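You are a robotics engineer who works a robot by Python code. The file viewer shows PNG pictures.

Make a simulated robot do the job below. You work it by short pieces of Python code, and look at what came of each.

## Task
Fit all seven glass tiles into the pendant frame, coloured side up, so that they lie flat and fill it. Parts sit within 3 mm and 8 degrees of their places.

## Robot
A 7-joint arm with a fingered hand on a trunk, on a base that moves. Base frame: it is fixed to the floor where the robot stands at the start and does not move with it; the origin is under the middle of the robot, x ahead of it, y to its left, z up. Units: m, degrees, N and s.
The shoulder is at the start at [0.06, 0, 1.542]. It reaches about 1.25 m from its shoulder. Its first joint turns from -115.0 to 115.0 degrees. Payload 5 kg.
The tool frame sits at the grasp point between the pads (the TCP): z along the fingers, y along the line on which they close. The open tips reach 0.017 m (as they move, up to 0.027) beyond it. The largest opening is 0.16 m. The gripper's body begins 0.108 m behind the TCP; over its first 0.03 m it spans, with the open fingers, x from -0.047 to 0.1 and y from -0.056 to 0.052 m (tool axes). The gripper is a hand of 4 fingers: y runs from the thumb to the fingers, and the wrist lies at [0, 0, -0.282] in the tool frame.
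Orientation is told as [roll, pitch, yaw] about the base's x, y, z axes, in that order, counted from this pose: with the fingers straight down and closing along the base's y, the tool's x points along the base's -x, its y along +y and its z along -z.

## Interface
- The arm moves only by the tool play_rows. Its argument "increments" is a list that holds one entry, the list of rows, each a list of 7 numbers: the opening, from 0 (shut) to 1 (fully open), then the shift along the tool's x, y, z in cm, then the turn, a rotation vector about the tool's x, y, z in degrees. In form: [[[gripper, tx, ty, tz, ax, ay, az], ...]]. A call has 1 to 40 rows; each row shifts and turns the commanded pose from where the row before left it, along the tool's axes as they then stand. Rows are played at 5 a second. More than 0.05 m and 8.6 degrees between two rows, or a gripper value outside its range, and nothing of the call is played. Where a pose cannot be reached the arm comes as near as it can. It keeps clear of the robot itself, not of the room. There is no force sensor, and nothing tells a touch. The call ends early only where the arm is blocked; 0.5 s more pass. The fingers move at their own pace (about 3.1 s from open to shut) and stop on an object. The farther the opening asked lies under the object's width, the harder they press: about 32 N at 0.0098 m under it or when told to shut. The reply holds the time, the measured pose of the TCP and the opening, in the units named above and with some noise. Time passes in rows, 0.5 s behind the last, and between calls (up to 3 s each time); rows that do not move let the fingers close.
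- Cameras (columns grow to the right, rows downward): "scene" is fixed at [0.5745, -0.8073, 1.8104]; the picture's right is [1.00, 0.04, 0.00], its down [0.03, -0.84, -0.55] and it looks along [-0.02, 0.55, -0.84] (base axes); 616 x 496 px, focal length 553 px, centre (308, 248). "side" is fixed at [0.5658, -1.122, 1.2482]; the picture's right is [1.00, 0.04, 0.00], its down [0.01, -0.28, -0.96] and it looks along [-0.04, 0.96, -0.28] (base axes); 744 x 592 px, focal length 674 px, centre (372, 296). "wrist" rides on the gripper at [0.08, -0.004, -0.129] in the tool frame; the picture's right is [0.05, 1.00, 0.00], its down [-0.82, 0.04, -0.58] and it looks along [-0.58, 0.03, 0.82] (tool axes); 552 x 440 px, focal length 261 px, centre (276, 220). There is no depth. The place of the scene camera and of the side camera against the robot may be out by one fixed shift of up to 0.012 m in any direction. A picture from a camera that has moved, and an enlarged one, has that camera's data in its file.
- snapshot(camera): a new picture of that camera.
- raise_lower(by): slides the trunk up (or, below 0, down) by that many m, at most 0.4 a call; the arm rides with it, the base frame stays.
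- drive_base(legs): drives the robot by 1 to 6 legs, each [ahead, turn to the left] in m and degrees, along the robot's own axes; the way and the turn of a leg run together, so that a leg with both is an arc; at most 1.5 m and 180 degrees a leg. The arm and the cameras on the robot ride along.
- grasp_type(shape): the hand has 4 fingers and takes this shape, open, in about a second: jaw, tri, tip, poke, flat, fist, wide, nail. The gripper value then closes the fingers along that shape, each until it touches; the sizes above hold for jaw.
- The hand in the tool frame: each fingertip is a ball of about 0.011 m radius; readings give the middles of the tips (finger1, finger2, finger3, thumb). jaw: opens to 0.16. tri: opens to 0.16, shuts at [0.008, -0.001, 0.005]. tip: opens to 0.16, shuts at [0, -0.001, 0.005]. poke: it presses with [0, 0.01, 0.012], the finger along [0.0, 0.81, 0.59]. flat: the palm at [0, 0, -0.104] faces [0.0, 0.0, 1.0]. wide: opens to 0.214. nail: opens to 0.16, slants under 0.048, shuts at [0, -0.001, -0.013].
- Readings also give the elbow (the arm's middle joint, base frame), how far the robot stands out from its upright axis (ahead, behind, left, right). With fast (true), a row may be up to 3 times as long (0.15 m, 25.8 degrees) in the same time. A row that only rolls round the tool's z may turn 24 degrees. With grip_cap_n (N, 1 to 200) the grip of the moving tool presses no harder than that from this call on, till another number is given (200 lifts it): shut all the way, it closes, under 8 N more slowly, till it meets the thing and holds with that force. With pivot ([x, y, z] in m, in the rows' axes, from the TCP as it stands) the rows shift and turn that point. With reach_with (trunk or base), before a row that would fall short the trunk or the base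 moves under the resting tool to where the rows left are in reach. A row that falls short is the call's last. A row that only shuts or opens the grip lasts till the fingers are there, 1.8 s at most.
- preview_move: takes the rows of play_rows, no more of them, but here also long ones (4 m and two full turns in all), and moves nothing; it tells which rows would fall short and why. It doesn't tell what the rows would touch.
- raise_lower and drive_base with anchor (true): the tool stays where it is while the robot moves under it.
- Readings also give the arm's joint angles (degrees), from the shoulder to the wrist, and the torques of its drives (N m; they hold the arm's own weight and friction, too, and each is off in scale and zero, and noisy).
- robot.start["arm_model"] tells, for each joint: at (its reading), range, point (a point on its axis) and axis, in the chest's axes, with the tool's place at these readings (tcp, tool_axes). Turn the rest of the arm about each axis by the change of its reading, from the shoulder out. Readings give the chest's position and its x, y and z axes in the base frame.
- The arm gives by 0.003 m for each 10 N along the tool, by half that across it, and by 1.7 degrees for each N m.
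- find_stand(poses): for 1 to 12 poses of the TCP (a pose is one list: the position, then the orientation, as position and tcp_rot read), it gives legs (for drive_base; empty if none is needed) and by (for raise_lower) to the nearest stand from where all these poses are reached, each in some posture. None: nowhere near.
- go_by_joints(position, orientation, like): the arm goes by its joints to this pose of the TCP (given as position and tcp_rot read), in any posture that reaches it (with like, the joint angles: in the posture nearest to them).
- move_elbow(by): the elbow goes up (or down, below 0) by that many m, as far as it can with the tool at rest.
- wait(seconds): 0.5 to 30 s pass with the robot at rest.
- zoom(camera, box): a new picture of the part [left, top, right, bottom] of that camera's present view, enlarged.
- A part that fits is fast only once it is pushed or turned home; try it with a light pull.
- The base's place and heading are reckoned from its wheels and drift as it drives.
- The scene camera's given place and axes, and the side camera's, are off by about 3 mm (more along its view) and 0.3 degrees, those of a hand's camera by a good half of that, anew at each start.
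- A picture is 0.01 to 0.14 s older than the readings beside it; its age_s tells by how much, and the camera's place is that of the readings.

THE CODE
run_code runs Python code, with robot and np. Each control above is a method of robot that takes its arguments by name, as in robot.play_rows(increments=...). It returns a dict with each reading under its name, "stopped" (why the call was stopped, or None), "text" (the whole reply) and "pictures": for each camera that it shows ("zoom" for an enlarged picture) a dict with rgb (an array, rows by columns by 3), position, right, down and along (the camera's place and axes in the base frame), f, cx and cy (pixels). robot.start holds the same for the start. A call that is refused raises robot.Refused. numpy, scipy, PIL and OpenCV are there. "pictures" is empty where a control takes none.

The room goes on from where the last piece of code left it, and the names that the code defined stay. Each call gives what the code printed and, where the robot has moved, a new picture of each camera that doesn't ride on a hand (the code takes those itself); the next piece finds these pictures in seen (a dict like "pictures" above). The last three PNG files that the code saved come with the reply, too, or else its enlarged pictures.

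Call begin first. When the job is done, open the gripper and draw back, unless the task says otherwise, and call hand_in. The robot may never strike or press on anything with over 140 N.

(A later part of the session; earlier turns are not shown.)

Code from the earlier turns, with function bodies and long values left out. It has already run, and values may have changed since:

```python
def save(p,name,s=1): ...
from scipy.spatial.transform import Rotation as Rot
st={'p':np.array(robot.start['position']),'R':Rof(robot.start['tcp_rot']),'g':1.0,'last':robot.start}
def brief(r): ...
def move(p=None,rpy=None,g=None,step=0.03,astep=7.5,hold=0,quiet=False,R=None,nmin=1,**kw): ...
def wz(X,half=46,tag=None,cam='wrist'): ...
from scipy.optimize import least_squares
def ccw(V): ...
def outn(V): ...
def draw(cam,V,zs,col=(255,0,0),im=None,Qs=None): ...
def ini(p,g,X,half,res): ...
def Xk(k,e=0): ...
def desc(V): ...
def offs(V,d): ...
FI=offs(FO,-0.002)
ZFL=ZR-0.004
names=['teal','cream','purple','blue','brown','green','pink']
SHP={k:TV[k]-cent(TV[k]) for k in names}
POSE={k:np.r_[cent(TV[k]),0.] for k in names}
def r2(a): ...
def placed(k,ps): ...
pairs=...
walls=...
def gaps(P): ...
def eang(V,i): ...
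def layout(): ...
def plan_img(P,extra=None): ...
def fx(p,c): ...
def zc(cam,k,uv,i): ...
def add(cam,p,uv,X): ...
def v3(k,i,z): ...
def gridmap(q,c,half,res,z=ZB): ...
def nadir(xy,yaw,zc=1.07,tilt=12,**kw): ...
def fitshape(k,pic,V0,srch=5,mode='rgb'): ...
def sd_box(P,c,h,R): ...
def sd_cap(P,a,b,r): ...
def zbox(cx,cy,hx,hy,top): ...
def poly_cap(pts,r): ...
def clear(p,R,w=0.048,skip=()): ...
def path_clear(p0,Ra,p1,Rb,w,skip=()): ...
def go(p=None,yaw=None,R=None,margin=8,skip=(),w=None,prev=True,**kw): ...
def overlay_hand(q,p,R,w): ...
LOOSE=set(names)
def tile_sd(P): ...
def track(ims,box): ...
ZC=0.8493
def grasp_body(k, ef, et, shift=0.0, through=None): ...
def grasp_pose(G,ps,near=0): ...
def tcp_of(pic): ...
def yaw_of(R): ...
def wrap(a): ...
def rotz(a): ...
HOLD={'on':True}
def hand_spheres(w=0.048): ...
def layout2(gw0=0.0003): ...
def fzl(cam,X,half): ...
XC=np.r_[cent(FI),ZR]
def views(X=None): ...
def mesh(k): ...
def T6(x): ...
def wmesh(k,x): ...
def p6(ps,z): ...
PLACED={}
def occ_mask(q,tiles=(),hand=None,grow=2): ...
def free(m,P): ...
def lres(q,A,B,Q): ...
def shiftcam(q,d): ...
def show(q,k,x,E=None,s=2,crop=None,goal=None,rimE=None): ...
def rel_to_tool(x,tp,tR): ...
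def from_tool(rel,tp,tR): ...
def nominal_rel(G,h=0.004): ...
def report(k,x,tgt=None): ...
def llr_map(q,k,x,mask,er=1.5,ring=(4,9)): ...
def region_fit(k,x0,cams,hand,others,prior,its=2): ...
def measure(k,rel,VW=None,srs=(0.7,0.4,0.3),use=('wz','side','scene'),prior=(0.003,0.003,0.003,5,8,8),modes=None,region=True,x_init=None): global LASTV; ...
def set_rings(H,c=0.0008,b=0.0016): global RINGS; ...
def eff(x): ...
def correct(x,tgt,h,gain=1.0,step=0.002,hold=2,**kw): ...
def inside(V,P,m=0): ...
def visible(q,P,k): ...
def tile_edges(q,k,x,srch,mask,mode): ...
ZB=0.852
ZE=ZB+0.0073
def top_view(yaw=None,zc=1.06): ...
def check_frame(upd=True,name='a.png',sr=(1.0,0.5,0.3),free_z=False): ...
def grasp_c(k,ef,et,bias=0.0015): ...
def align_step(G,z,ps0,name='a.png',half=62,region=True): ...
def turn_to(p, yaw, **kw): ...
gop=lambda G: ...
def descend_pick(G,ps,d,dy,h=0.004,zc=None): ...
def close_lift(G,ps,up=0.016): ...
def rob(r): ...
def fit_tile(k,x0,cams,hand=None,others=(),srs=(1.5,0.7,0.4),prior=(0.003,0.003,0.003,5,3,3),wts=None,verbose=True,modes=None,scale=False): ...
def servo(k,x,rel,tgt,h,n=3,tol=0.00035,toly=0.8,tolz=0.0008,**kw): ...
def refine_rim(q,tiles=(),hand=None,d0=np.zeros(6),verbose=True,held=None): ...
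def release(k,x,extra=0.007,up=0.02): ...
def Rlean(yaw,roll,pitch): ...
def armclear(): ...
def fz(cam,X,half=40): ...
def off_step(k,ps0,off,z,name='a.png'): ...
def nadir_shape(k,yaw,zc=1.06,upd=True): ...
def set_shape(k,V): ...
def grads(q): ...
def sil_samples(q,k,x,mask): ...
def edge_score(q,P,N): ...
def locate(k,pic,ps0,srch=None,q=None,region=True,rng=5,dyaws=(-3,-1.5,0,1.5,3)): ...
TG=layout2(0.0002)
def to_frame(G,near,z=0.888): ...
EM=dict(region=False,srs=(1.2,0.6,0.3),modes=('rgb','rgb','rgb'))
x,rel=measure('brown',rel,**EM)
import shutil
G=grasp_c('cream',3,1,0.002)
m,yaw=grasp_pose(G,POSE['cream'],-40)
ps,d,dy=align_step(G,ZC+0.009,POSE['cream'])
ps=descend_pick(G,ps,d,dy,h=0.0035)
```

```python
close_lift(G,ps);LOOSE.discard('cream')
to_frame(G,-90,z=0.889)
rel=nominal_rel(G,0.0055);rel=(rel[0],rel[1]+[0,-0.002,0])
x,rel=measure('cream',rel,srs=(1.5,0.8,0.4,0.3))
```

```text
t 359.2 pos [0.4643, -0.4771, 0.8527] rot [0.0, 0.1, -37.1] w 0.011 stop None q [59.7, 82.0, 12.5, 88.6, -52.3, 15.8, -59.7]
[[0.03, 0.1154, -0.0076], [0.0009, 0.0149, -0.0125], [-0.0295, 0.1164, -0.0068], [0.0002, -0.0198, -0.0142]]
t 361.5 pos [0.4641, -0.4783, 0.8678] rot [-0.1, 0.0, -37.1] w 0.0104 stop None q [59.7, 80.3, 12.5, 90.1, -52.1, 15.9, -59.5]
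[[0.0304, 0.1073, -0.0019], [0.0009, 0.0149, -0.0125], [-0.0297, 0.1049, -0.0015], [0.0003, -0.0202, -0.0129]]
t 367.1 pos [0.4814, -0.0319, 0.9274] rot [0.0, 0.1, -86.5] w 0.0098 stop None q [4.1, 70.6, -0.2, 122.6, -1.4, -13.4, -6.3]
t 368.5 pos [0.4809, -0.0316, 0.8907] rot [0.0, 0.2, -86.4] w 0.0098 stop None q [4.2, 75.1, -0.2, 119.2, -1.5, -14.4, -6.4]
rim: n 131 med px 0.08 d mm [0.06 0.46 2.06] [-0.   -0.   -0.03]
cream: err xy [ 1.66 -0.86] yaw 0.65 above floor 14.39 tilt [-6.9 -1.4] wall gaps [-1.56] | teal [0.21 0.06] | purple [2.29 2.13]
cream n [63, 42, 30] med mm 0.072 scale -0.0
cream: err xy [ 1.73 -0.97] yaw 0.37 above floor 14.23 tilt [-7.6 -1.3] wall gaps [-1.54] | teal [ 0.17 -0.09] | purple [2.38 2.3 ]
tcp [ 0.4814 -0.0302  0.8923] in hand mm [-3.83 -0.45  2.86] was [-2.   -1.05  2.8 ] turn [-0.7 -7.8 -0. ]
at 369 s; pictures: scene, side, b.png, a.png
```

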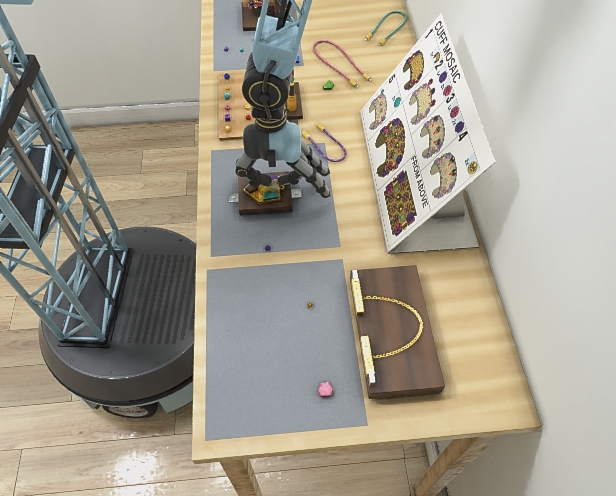

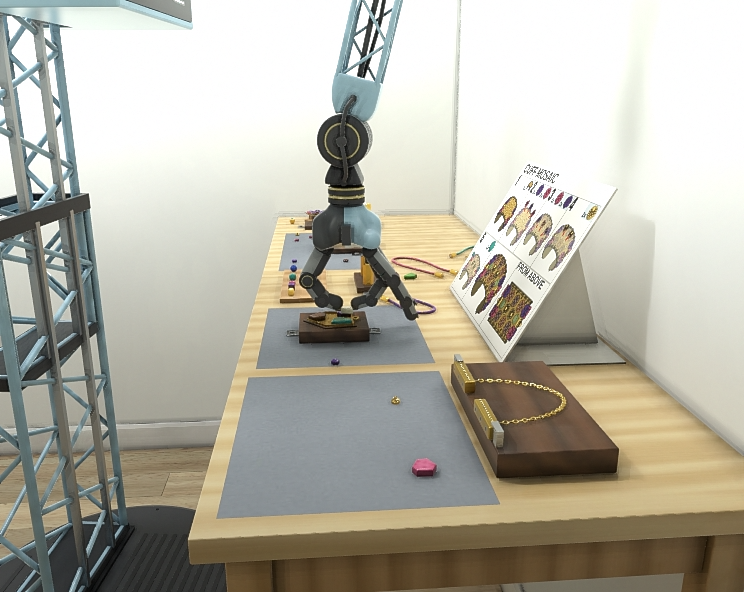

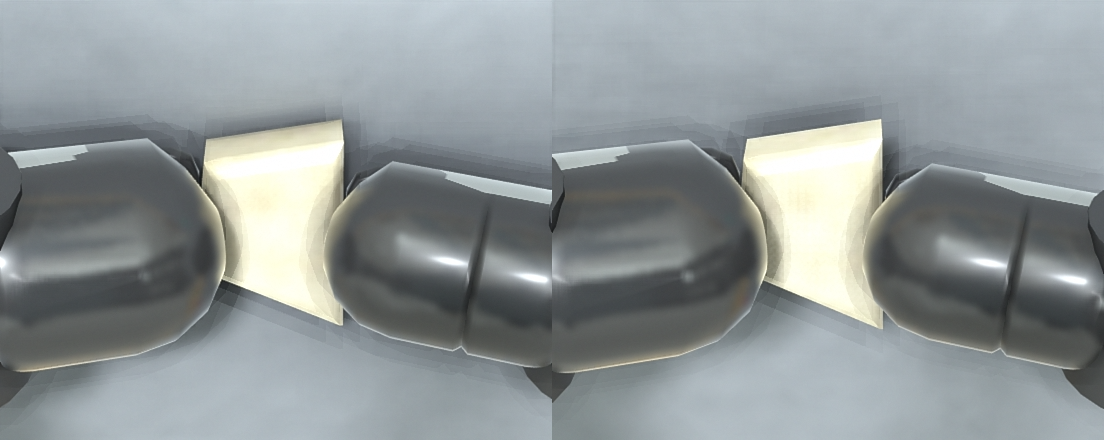

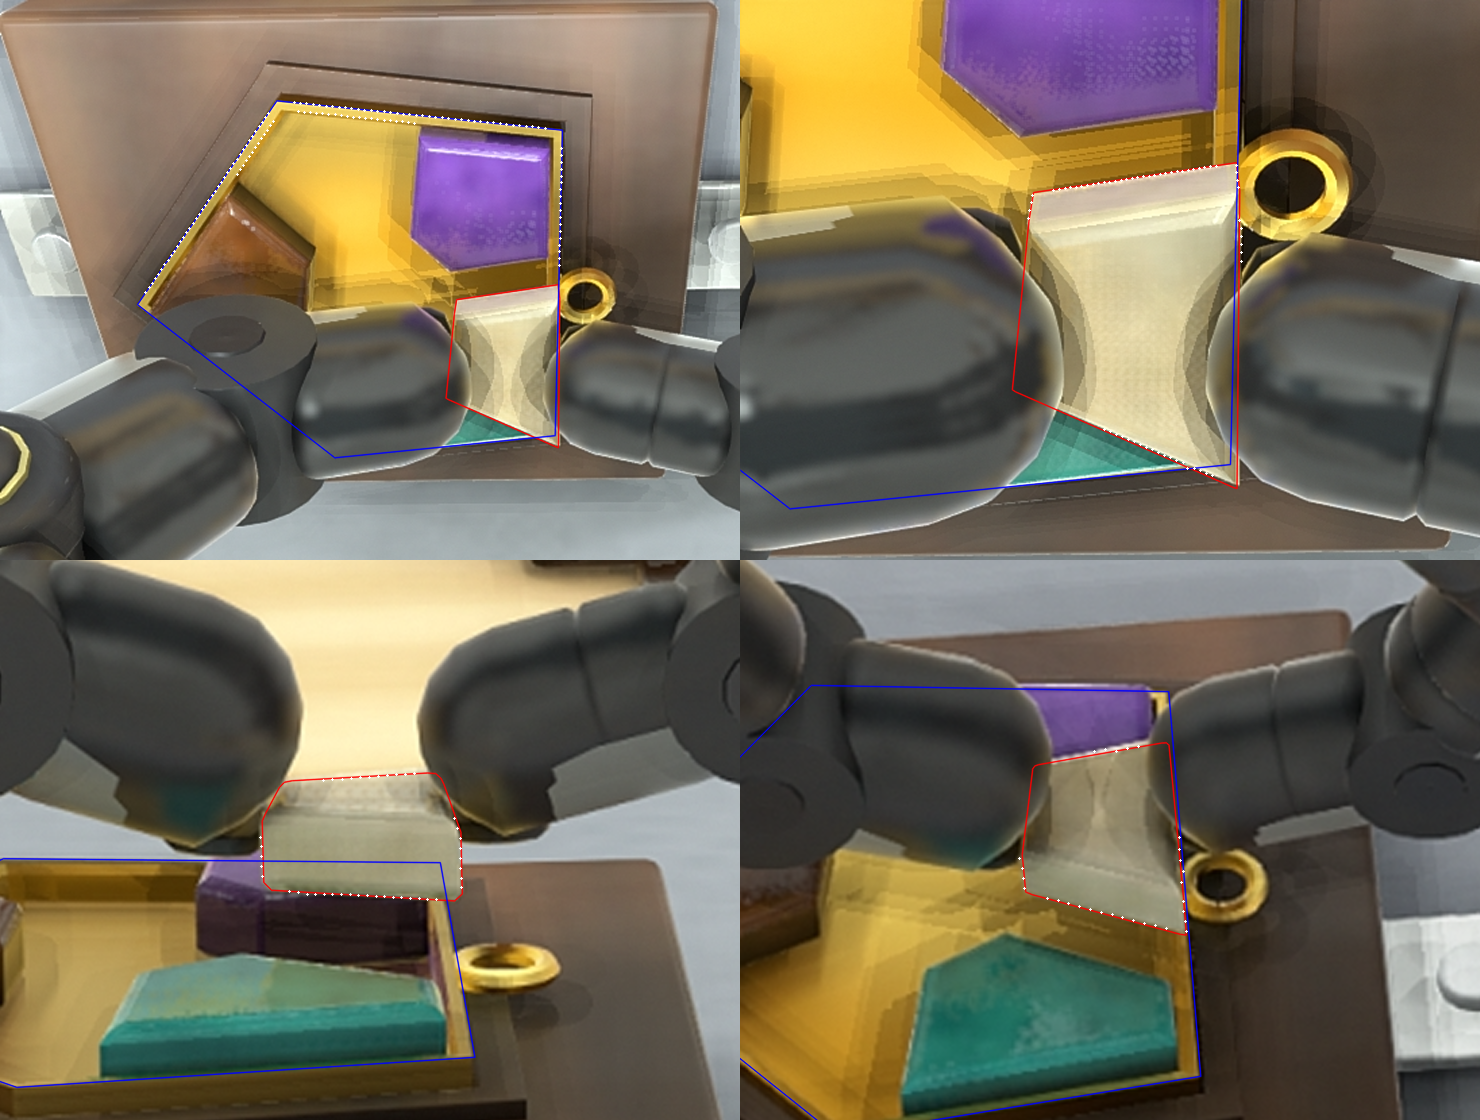

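```python
def correct(x,tgt,h,gain=1.0,step=0.002,hold=4,level=0.0,**kw):
    e=eff(x);d=np.r_[(tgt[:2]-e[:2])*gain,ZFL+h-x[2]];dy=wrap(tgt[2]-x[3])*gain
    dR=rotz(dy)@Rot.from_rotvec(-level*np.radians([x[4],x[5],0])).as_matrix()
    tp=np.array(st['last']['position']);d+=(dR-np.eye(3))@(tp-e)
    print('  move',np.round(d*1000,2),round(dy,2))
    return move(st['p']+d,R=dR@st['R'],step=step,astep=3,hold=hold,quiet=True,**kw)
def best_slot(k,gw0=0.0002):
    def res(y):
        P={kk:(PLACED[kk][[0,1,3]] if kk in PLACED else TG[kk]) for kk in names};P[k]=y;g,gw=gaps(P)
        a=np.concatenate([g[n] for n,(p,i,q,j) in enumerate(pairs) if k in(p,q) and (p in PLACED or q in PLACED)]);b=[gw[n] for n,w in enumerate(walls) if w[0]==k]
        return np.r_[a-a.mean(),3*(np.concatenate(b)-gw0) if b else []]*1000
    y=least_squares(res,TG[k],x_scale=[0.001,0.001,1]).x;report(k,p6(y,ZFL));return y
tgt=best_slot('cream',0.0002)
correct(x,tgt,0.0105,level=0.9)
x,rel=measure('cream',rel,**EM);print('eff',np.round((eff(x)[:2]-tgt[:2])*1000,2))
x,rel=servo('cream',x,rel,tgt,0.0095,n=3,tol=0.0006,toly=1.0,tolz=0.0012)
```

```text
cream: err xy [-0.07  0.31] yaw 0.04 above floor 0.00 tilt [0. 0.] wall gaps [0.18] | teal [0.82 0.44] | purple [0.62 0.64]
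  move [-1.75  1.05 -3.49] -0.33
rim: n 132 med px 0.08 d mm [0.38 0.93 0.88] [ 0.   -0.   -0.02]
cream n [61, 43, 24] med mm 0.054 scale -0.0
cream: err xy [-0.96  0.74] yaw 0.28 above floor 10.48 tilt [ 1.  -0.3] wall gaps [0.95] | teal [0.9  0.61] | purple [-0.01 -0.06]
tcp [ 0.4788 -0.0291  0.8889] in hand mm [-3.62 -0.44  2.82] was [-3.83 -0.45  2.86] turn [-0.6  1.9 -0.4]
eff [-0.92  0.34]
  move [ 0.93 -0.34 -0.98] -0.25
rim: n 136 med px 0.07 d mm [-0.12  0.03  1.34] [-0.01  0.    0.01]
cream n [61, 42, 26] med mm 0.055 scale -0.0
cream: err xy [-0.82  0.67] yaw 0.05 above floor 9.83 tilt [ 0.8 -0.6] wall gaps [0.88] | teal [0.91 0.53] | purple [0.07 0.09]
tcp [ 0.4788 -0.0292  0.8881] in hand mm [-3.57 -0.34  2.67] was [-3.62 -0.44  2.82] turn [-0.2 -0.4 -0.3]
  eff err [-0.81  0.29]
  move [ 0.64 -0.23 -0.33] -0.01
rim: n 136 med px 0.06 d mm [-0.72  0.23  1.42] [-0.  0.  0.]
cream n [62, 43, 26] med mm 0.063 scale -0.0
cream: err xy [-0.72  0.75] yaw -0.20 above floor 8.69 tilt [ 0.9 -0.5] wall gaps [0.76] | teal [1.05 0.58] | purple [-0.01  0.08]
tcp [ 0.479  -0.0292  0.8869] in hand mm [-3.54 -0.41  2.67] was [-3.57 -0.34  2.67] turn [-0.   0.2  0.3]
  eff err [-0.7   0.37]
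  move [ 0.55 -0.29  0.81] 0.19
rim: n 133 med px 0.06 d mm [ 0.36 -0.12  1.8 ] [-0.01 -0.   -0.01]
cream n [62, 43, 23] med mm 0.054 scale -0.0
cream: err xy [0.91 0.44] yaw 0.52 above floor 9.92 tilt [ 0.9 -0.7] wall gaps [-0.93] | teal [1.21 1.01] | purple [0.81 0.69]
tcp [ 0.4806 -0.0295  0.8882] in hand mm [-3.56 -0.35  2.71] was [-3.54 -0.41  2.67] turn [-0.1 -0.1 -0.2]
  eff err [0.91 0.06]
at 373 s; pictures: scene, side, a.png
```

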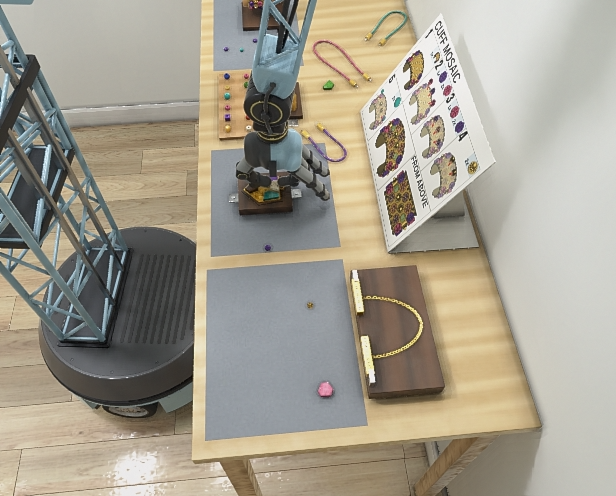

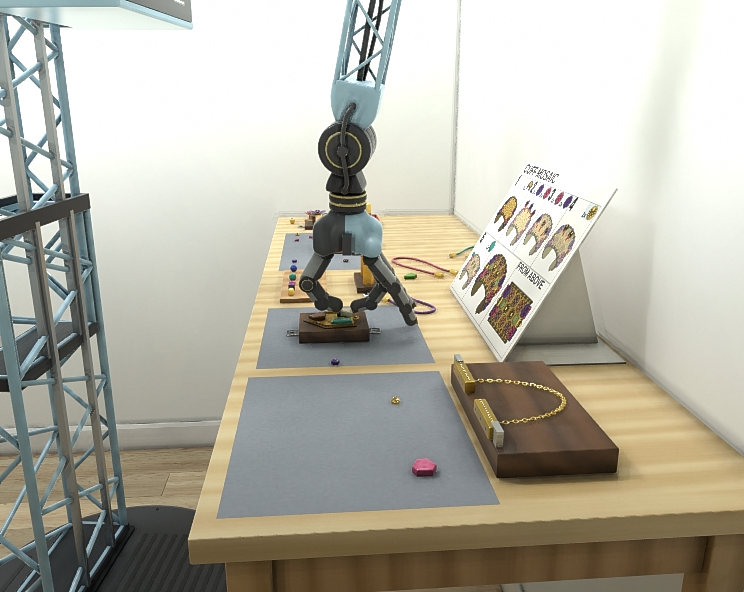

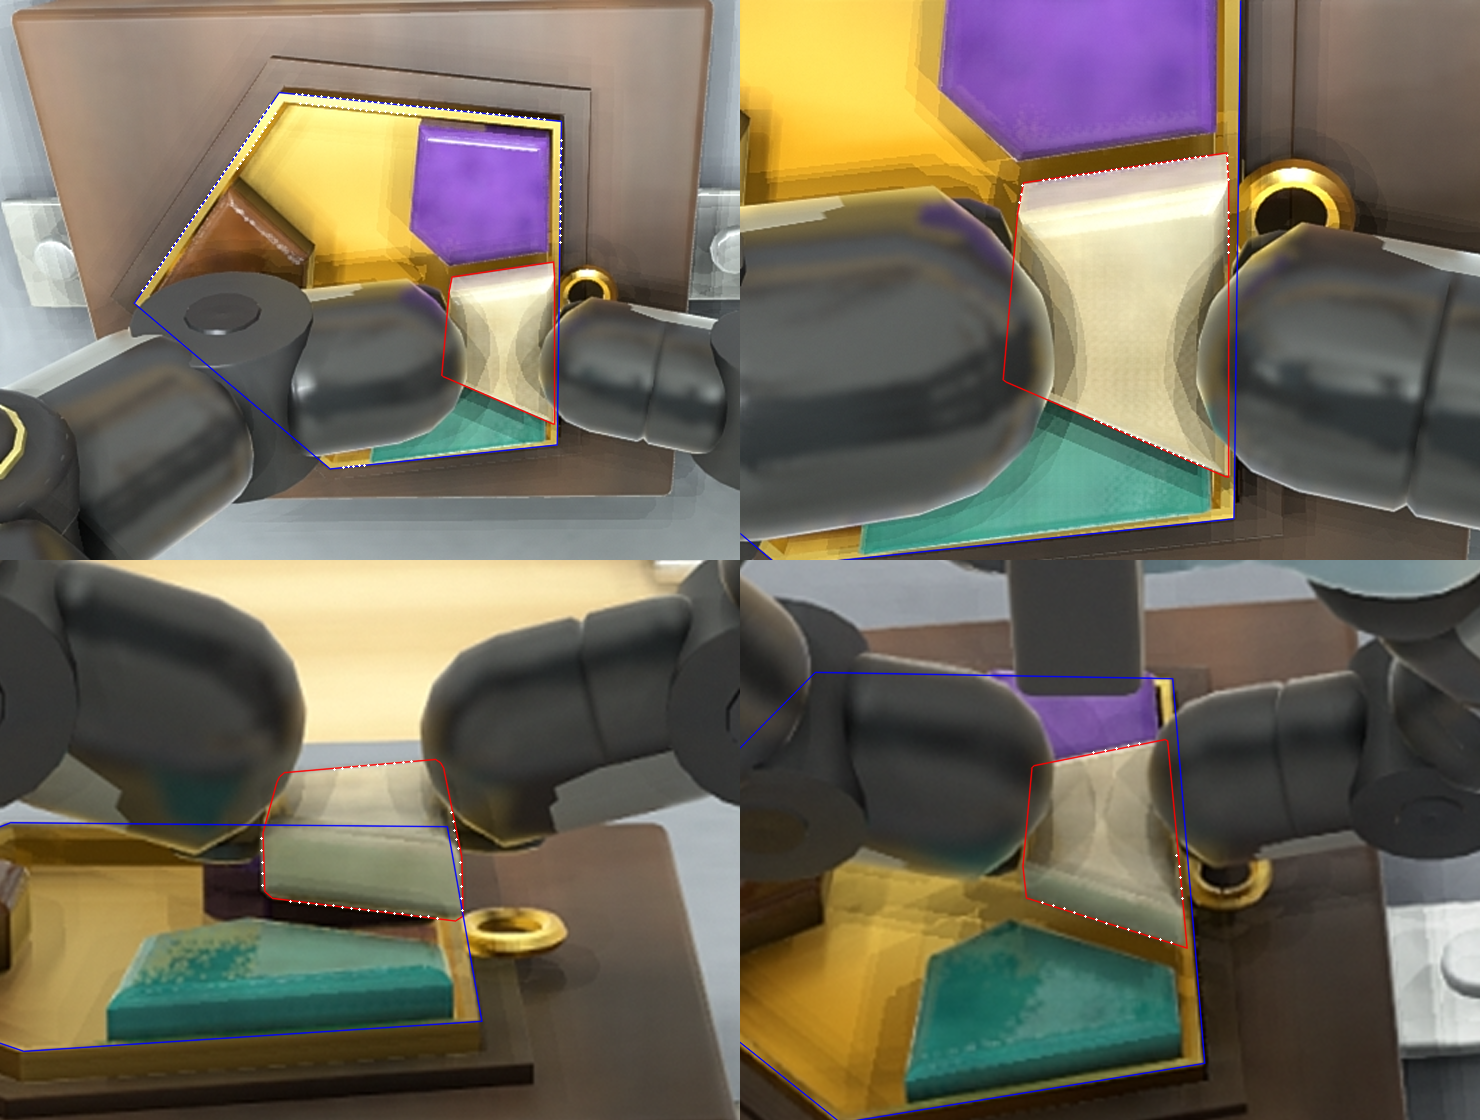

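```python
correct(x,tgt,0.0048,gain=0.2,step=0.0015)
x,rel=measure('cream',rel,**EM);print('eff',np.round((eff(x)[:2]-tgt[:2])*1000,2))
```

```text
move [-0.18 -0.01 -5.12] -0.1
rim: n 138 med px 0.07 d mm [-1.17  0.52  2.71] [-0.01  0.    0.  ]
cream n [62, 23, 11] med mm 0.018 scale -0.0
cream: err xy [1.5 0.4] yaw 0.28 above floor 4.80 tilt [2.5 0. ] wall gaps [-1.45] | teal [1.4  1.11] | purple [0.98 0.92]
tcp [ 0.4812 -0.0295  0.8833] in hand mm [-3.57 -0.44  2.88] was [-3.56 -0.35  2.71] turn [0.6 1.6 0.2]
eff [ 1.57 -0.12]
at 375 s; pictures: scene, side, a.png
```

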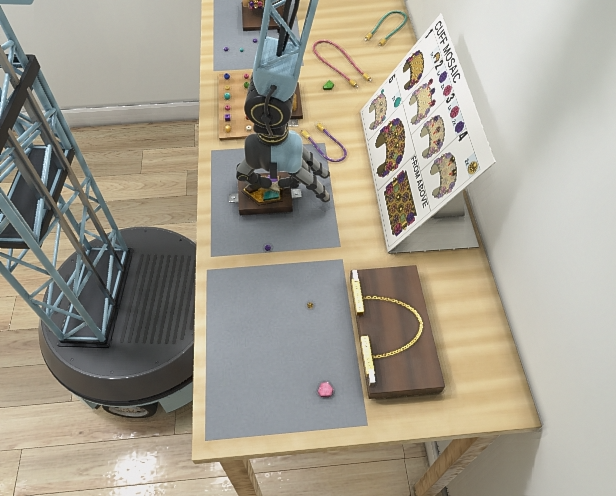

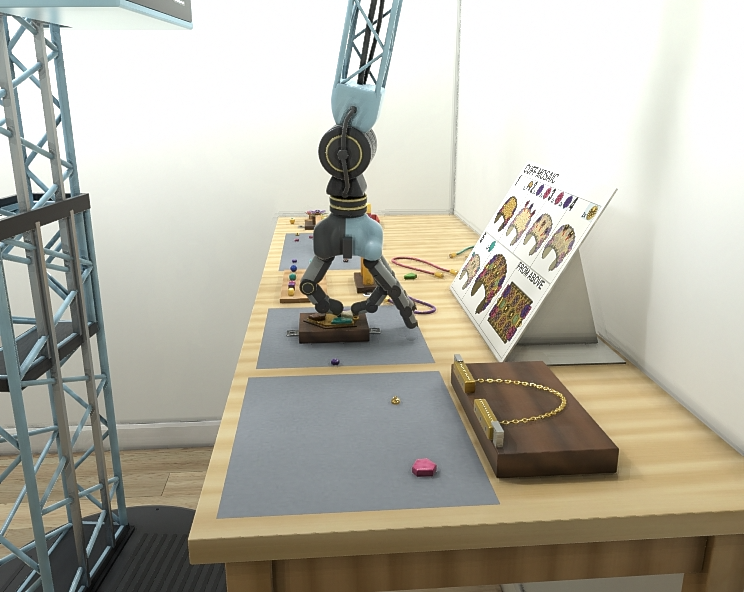

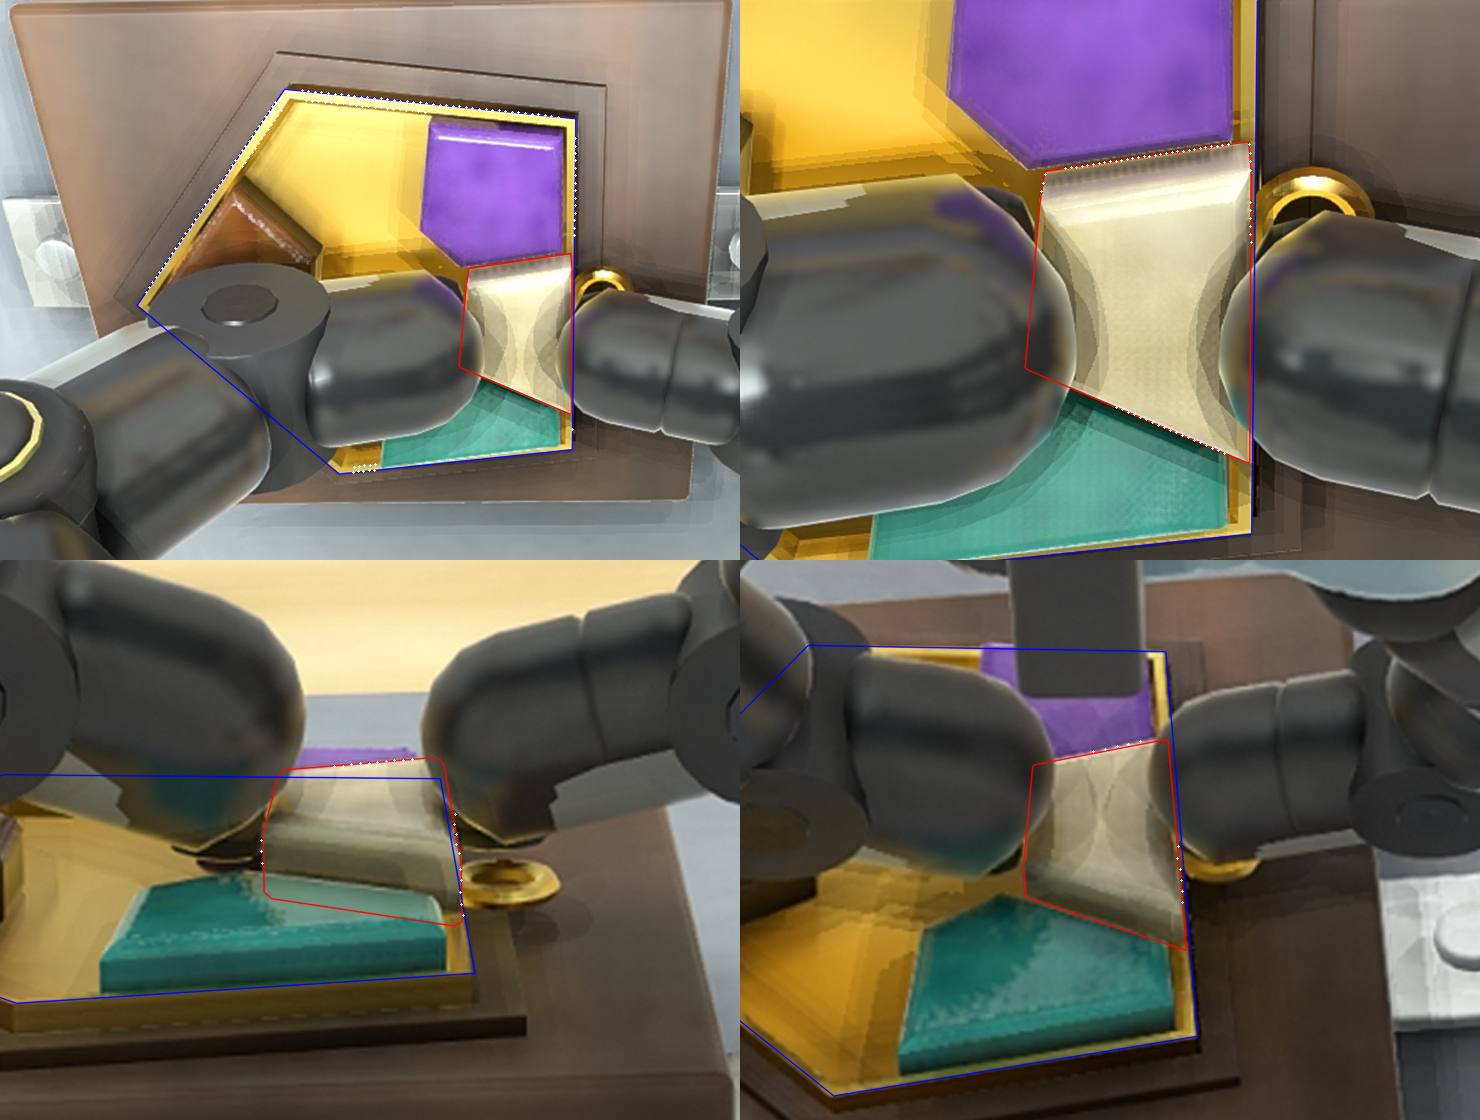

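```python
def wallgap(k,x):
    V=placed(k,[*eff(x)[:2],x[3]]);n=outn(FI);return min(((FI[w]-V)@n[w]).min() for w in range(5))*1000
t2=tgt+[-0.0004,0,0]
for i in range(3):
    correct(x,t2,0.0046,gain=1.0 if i==0 else 0.7,step=0.001)
    x,rel=measure('cream',rel,**EM);print('eff',np.round((eff(x)[:2]-tgt[:2])*1000,2),wallgap('cream',x))
    if -0.2<wallgap('cream',x)<1.3: break
if -0.2<wallgap('cream',x)<1.3:
    correct(x,t2,0.0015,gain=0.3,step=0.001)
    x,rel=measure('cream',rel,**EM);print('eff',np.round((eff(x)[:2]-tgt[:2])*1000,2),wallgap('cream',x))
```

```text
move [-1.96  0.12 -0.2 ] -0.25
rim: n 143 med px 0.06 d mm [-0.59 -1.46  1.09] [-0.    0.   -0.01]
cream n [32, 20, 13] med mm 0.035 scale 0.0
cream: err xy [-0.91  0.49] yaw -0.36 above floor 4.56 tilt [ 0.4 -0.9] wall gaps [0.95] | teal [0.76 0.23] | purple [0.18 0.31]
tcp [ 0.4788 -0.0296  0.8829] in hand mm [-3.4  -0.41  2.75] was [-3.57 -0.44  2.88] turn [-0.8 -2.   0.1]
eff [-0.92  0.15] 1.0283782626638123
  move [ 0.15 -0.04 -3.06] 0.12
rim: n 142 med px 0.14 d mm [-0.89 -0.43  2.06] [-0.01 -0.   -0.08]
cream n [24, 13, 11] med mm 0.057 scale 0.0
cream: err xy [-0.68  0.56] yaw -1.09 above floor 1.83 tilt [-1.4  0.4] wall gaps [0.54] | teal [1.   0.18] | purple [0.08 0.45]
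tcp [ 0.4788 -0.0293  0.8798] in hand mm [-3.57 -0.17  2.35] was [-3.4  -0.41  2.75] turn [ 1.3 -1.8  0.9]
eff [-0.57  0.37] 0.486481964339735
at 378 s; pictures: scene, side, a.png
```

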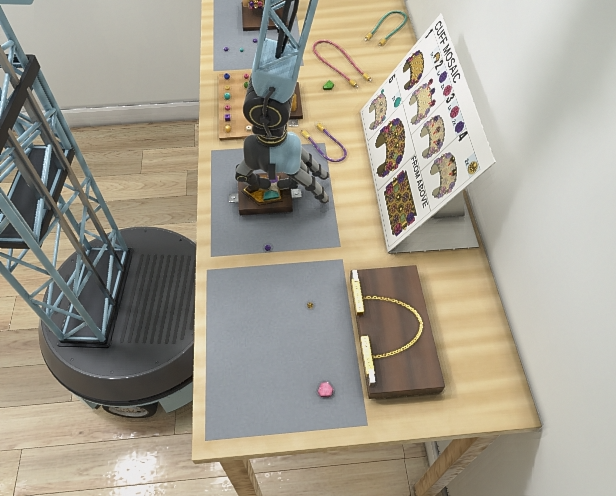

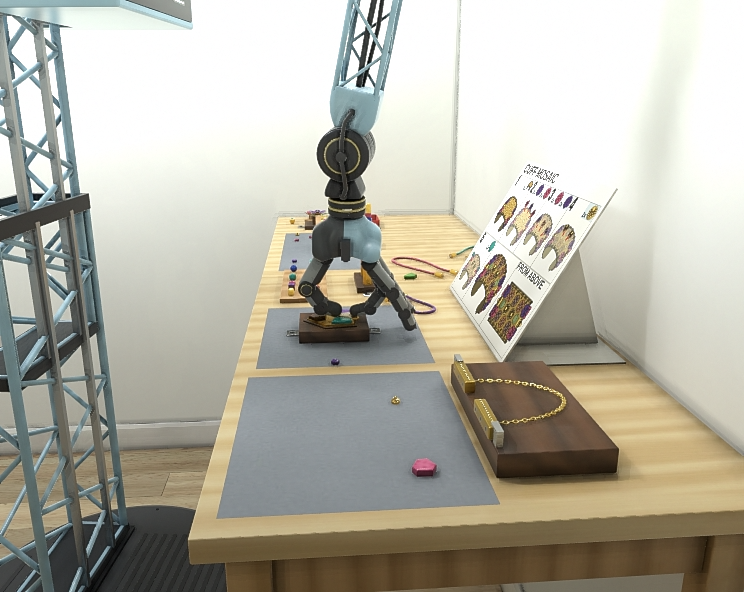

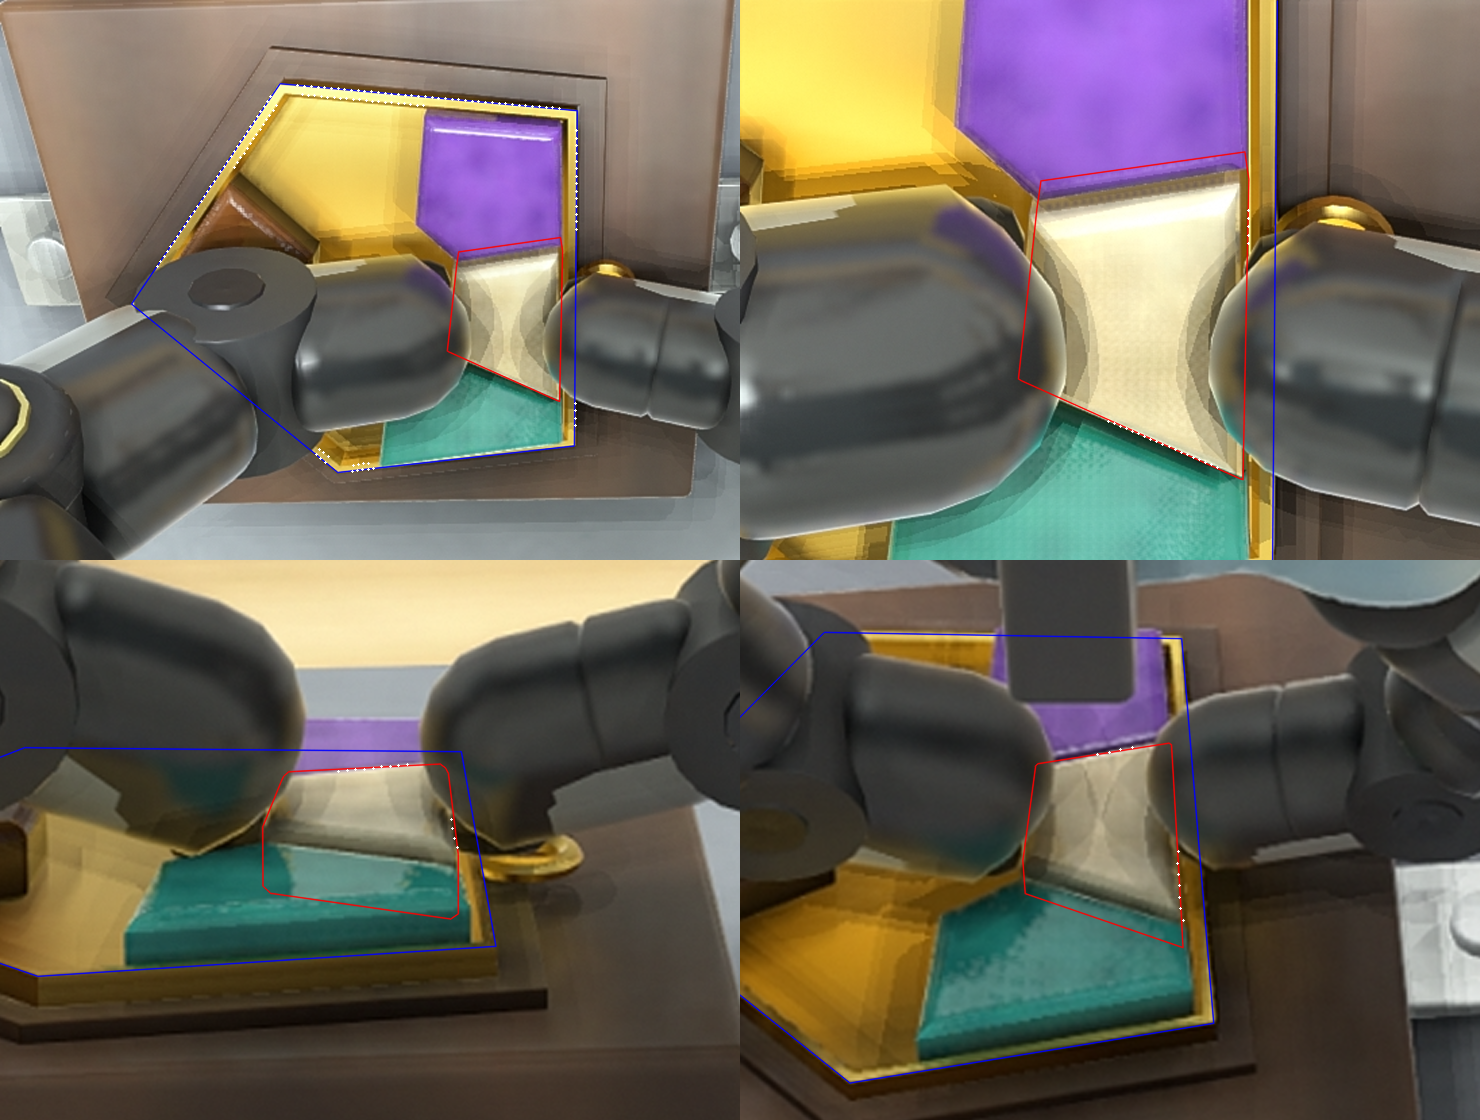

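```python
move(st['p']+[0.0010,-0.0004,-0.0012],step=0.001,hold=3)
x=p6(tgt,ZFL)
release('cream',x,extra=0.006)
top_view(-80);st['yaw']=-80;q=check_frame()
save(fzl('side',XC,45),'b.png',1.5)
```

```text
t 379.1 pos [0.4797, -0.0309, 0.8777] rot [-0.8, 6.9, -87.3] w 0.0098 stop None q [14.4, 77.1, 5.1, 116.6, -7.7, -11.0, -8.3]
t 381.1 pos [0.4798, -0.0309, 0.8777] rot [-0.8, 6.9, -87.3] w 0.0159 stop None q [14.4, 77.1, 5.1, 116.6, -7.7, -11.0, -8.3]
rim: n 267 med px 0.16 d mm [-0.51 -0.05  0.49] [-0.   -0.   -0.15]
teal: err xy [-0.4  -0.16] yaw 0.46 above floor 0.00 tilt [0. 0.] wall gaps [-0.03, 0.55] | cream [1.91 1.87]
purple: err xy [-0.34  0.29] yaw 0.09 above floor 0.00 tilt [-0.  0.] wall gaps [0.54, -0.08] | cream [0.19 0.17]
brown: err xy [0.01 0.44] yaw 0.31 above floor -0.00 tilt [0. 0.] wall gaps [0.55, -0.03]
cream: err xy [-0.26  0.96] yaw 0.34 above floor -0.00 tilt [-0. -0.] wall gaps [0.21] | teal [1.91 1.87] | purple [0.19 0.17]
at 384 s; pictures: scene, side, a.png, b.png
```

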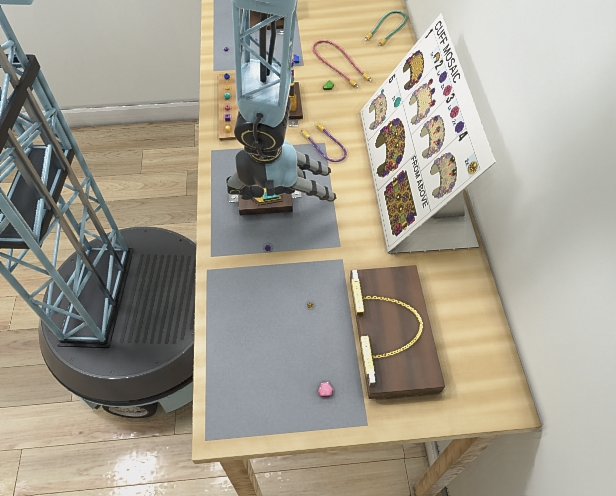

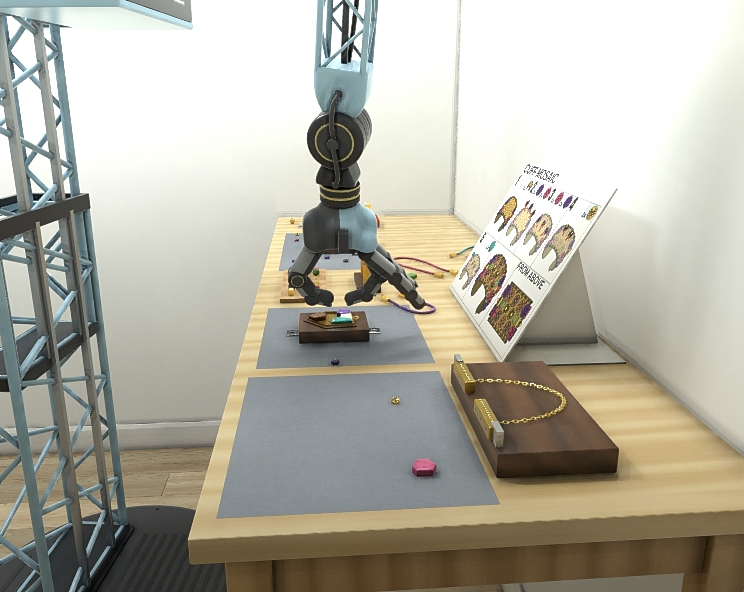

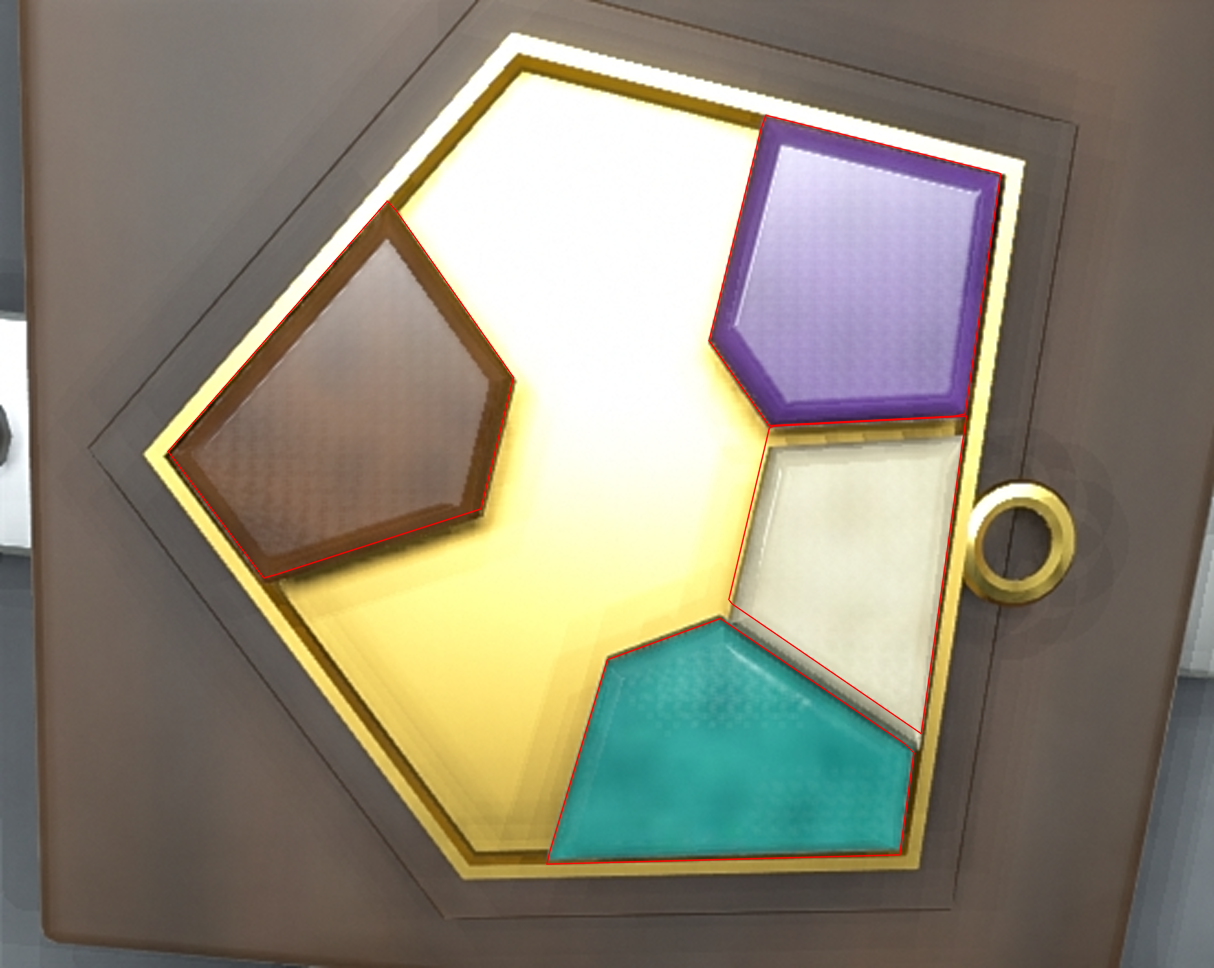

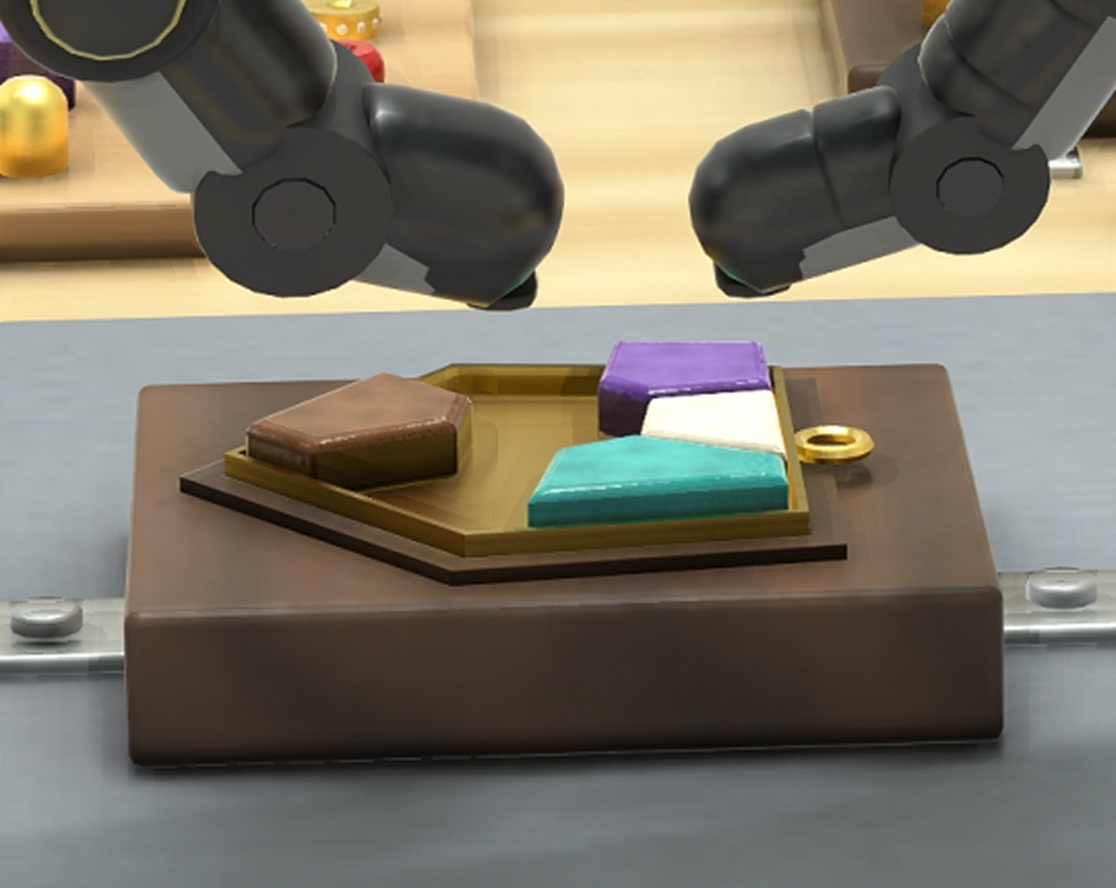

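```python
def refit_placed(q,k,dxy=(0,0),sr=(0.5,0.3)):
    x0=PLACED[k].copy();x0[:2]+=dxy
    PLACED[k],Es=fit_tile(k,x0,[q],None,[],srs=sr,prior=(0.003,0.003,0.00002,5,0.02,0.02),verbose=False);report(k,PLACED[k]);return Es
E=refit_placed(q,'cream',(0.0002,-0.0017));save(show(q,'cream',PLACED['cream'],E[0],2),'a.png')
def grasp_v(k,e,v,finger='v'):
    V=SHP[k];n=outn(V)[e];w=(V[e]-V[v])@n
    return dict(k=k,mid=V[v]+n*w/2,ax=-n if finger=='v' else n,w=w)
HOLD['on']=True;HOLD['sp']=[(0.116,-0.008)]
G=grasp_v('blue',1,4);m,yaw=grasp_pose(G,POSE['blue'],-70);print(G,m,yaw)
for roll in(0,-4,-5,-6): print(roll,clear(np.r_[m,ZC+0.0035],Rlean(yaw,roll,0),0.028,('tiles','table'))[:4])
G2=grasp_c('green',0,3,0.001);m2,yaw2=grasp_pose(G2,POSE['green'],60);print(G2,m2,yaw2)
for yw in(50,56,62,68):
    for roll,pitch in[(0,0),(-3,0),(-3,4),(0,5)]: print(yw,roll,pitch,clear(np.r_[m2,ZC+0.0035],Rlean(yw,roll,pitch),0.026,('tiles','table'))[:4])
HOLD['on']=False
```

```text
cream: err xy [-0.01 -0.87] yaw 0.35 above floor -0.00 tilt [-0. -0.] wall gaps [0.18] | teal [0.28 0.24] | purple [2.02 2.  ]
{'k': 'blue', 'mid': array([-0.00081716,  0.00335874]), 'ax': array([0.89829412, 0.43939467]), 'w': np.float64(0.024460246394734552)} [0.49989825 0.4394347 ] -63.934734804618245
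0 [(-7.9, 'pinkcord', 'sparedrop'), (33.8, 'beadtray', 'thumb'), (45.6, 'beads', 'tip'), (66.5, 'spike2', 'palm')]
-4 [(-0.4, 'pinkcord', 'sparedrop'), (28.6, 'beadtray', 'thumb'), (44.9, 'beads', 'thumb'), (63.6, 'spike2', 'palm')]
-5 [(1.5, 'pinkcord', 'sparedrop'), (27.4, 'beadtray', 'thumb'), (44.8, 'beads', 'thumb'), (62.9, 'spike2', 'palm')]
-6 [(3.5, 'pinkcord', 'sparedrop'), (26.2, 'beadtray', 'thumb'), (44.6, 'beads', 'thumb'), (62.3, 'spike2', 'palm')]
{'k': 'green', 'mid': array([0.00148575, 0.00035271]), 'ax': array([-0.88657287,  0.46258896]), 'w': np.float64(0.020887789839155943), 'lo': np.float64(-0.009888539059386544), 'hi': np.float64(0.00693051912961763), 's': np.float64(-0.001)} [0.59491939 0.33313625] 62.44570515088739
50 0 0 [(13.2, 'spike1', 'cam'), (25.2, 'pinkend1', 'thumb'), (26.7, 'spikebase', 'spare'), (27.2, 'spike2', 'spare')]
50 -3 0 [(15.5, 'spike1', 'cam'), (24.3, 'pinkend1', 'thumb'), (27.2, 'spike2', 'spare'), (28.3, 'spikebase', 'spare')]
50 -3 4 [(22.8, 'pinkend1', 'thumb'), (24.6, 'spike1', 'cam'), (29.6, 'pinkcord', 'sparedrop'), (31.3, 'spikebase', 'spare')]
50 0 5 [(23.2, 'pinkend1', 'thumb'), (25.2, 'spike1', 'cam'), (29.0, 'pinkcord', 'spare'), (30.2, 'spikebase', 'spare')]
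56 0 0 [(17.1, 'spike1', 'cam'), (19.2, 'spikebase', 'spare'), (20.3, 'pinkend1', 'thumb'), (20.7, 'spike2', 'spare')]
56 -3 0 [(19.1, 'pinkend1', 'thumb'), (20.7, 'spike2', 'spare'), (20.7, 'spikebase', 'spare'), (21.0, 'spike1', 'cam')]
56 -3 4 [(17.7, 'pinkend1', 'thumb'), (23.5, 'spikebase', 'spare'), (25.9, 'spike2', 'spare'), (29.1, 'spike1', 'cam')]
56 0 5 [(18.3, 'pinkend1', 'thumb'), (22.3, 'spikebase', 'spare'), (27.0, 'spike2', 'spare'), (28.0, 'spike1', 'cam')]
62 0 0 [(9.8, 'spikebase', 'spare'), (13.4, 'spike2', 'spare'), (15.5, 'pinkend1', 'thumb'), (23.0, 'spike1', 'cam')]
62 -3 0 [(12.2, 'spikebase', 'spare'), (13.3, 'spike2', 'spare'), (14.1, 'pinkend1', 'thumb'), (28.1, 'spike1', 'cam')]
62 -3 4 [(12.8, 'pinkend1', 'thumb'), (15.2, 'spikebase', 'spare'), (17.9, 'spike2', 'spare'), (28.0, 'pinkcord', 'thumb')]
62 0 5 [(13.1, 'spikebase', 'spare'), (13.7, 'pinkend1', 'thumb'), (18.9, 'spike2', 'spare'), (28.4, 'pinkcord', 'thumb')]
68 0 0 [(1.3, 'spikebase', 'spare'), (5.3, 'spike2', 'spare'), (11.1, 'pinkend1', 'thumb'), (25.6, 'pinkcord', 'thumb')]
68 -3 0 [(3.2, 'spikebase', 'sparedrop'), (5.3, 'spike2', 'spare'), (9.4, 'pinkend1', 'thumb'), (24.5, 'pinkcord', 'thumb')]
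68 -3 4 [(4.1, 'spikebase', 'sparedrop'), (8.1, 'pinkend1', 'thumb'), (9.3, 'spike2', 'spare'), (23.1, 'pinkcord', 'thumb')]
68 0 5 [(4.2, 'spikebase', 'sparedrop'), (9.4, 'pinkend1', 'thumb'), (10.2, 'spike2', 'spare'), (23.7, 'pinkcord', 'thumb')]
at 384 s; pictures: a.png
```

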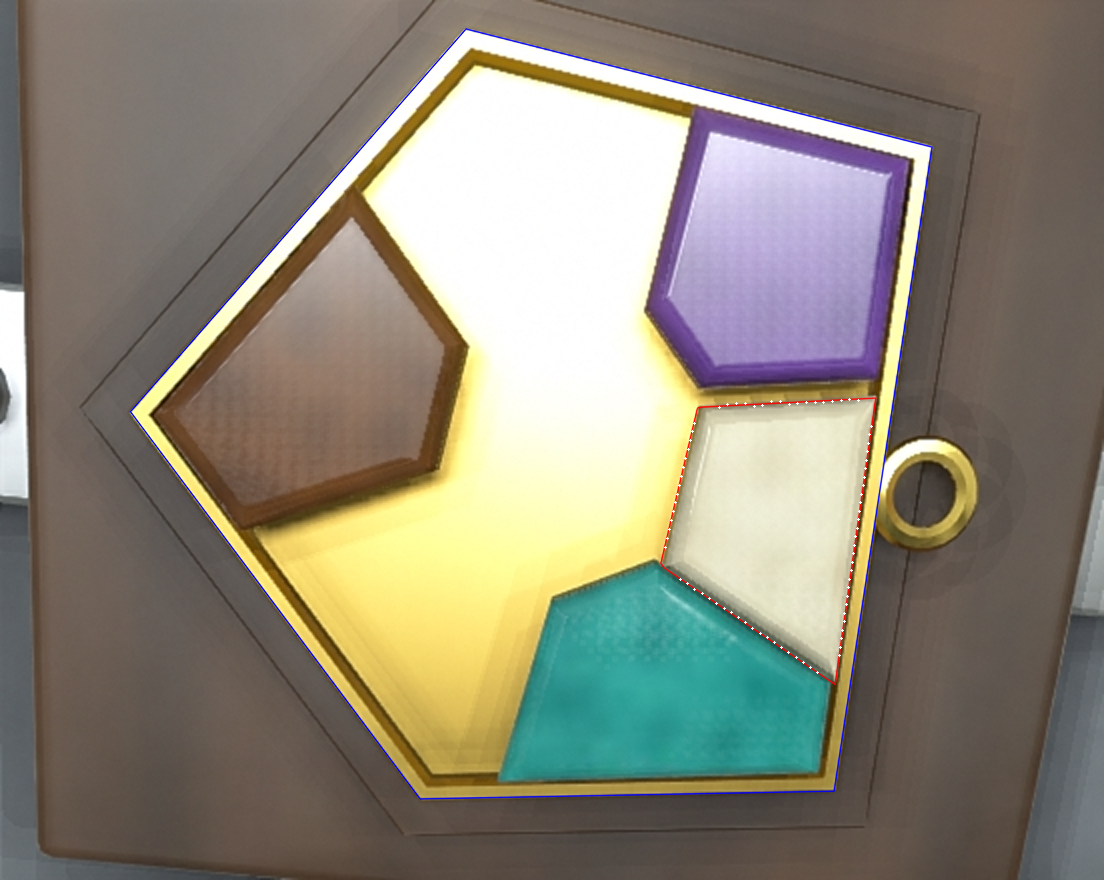

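```python
Rbl=Rlean(yaw,-6,0)
go([0.50,-0.04,0.97],yaw=-64,quiet=True)
go([0.56,0.0,1.09],quiet=True)
go([0.52,0.44,1.09],quiet=True,g=(G['w']-0.0065+0.011)/0.16)
go([*m,1.0],R=Rbl,quiet=True,step=0.02);print(armclear())
go([*m,0.93],hold=3,step=0.02);print(armclear())
pic=wz([*POSE['blue'][:2],ZE],half=50,tag='hover');ps,e,q,E=locate('blue',pic,POSE['blue']);print(ps,e,POSE['blue'])
save(show(q,'blue',p6(ps,ZB),E,2),'a.png');save(pic['full'],'b.png',2)
```

```text
{'sign': 0.358, 'wall': 0.315, 'spike1': 0.25, 'spike2': 0.219}
t 394.9 pos [0.5003, 0.4358, 0.9334] rot [5.9, 0.2, -63.5] w 0.0267 stop None q [-47.6, 71.3, -2.5, 100.9, 12.4, 2.3, 8.2]
{'sign': 0.328, 'wall': 0.318, 'spike1': 0.195, 'spike2': 0.157}
[ 0.50415218  0.43546102 -0.91791081] 0.849302245629086 [0.5007154  0.43607596 0.        ]
at 395 s; pictures: scene, side, a.png, b.png
```

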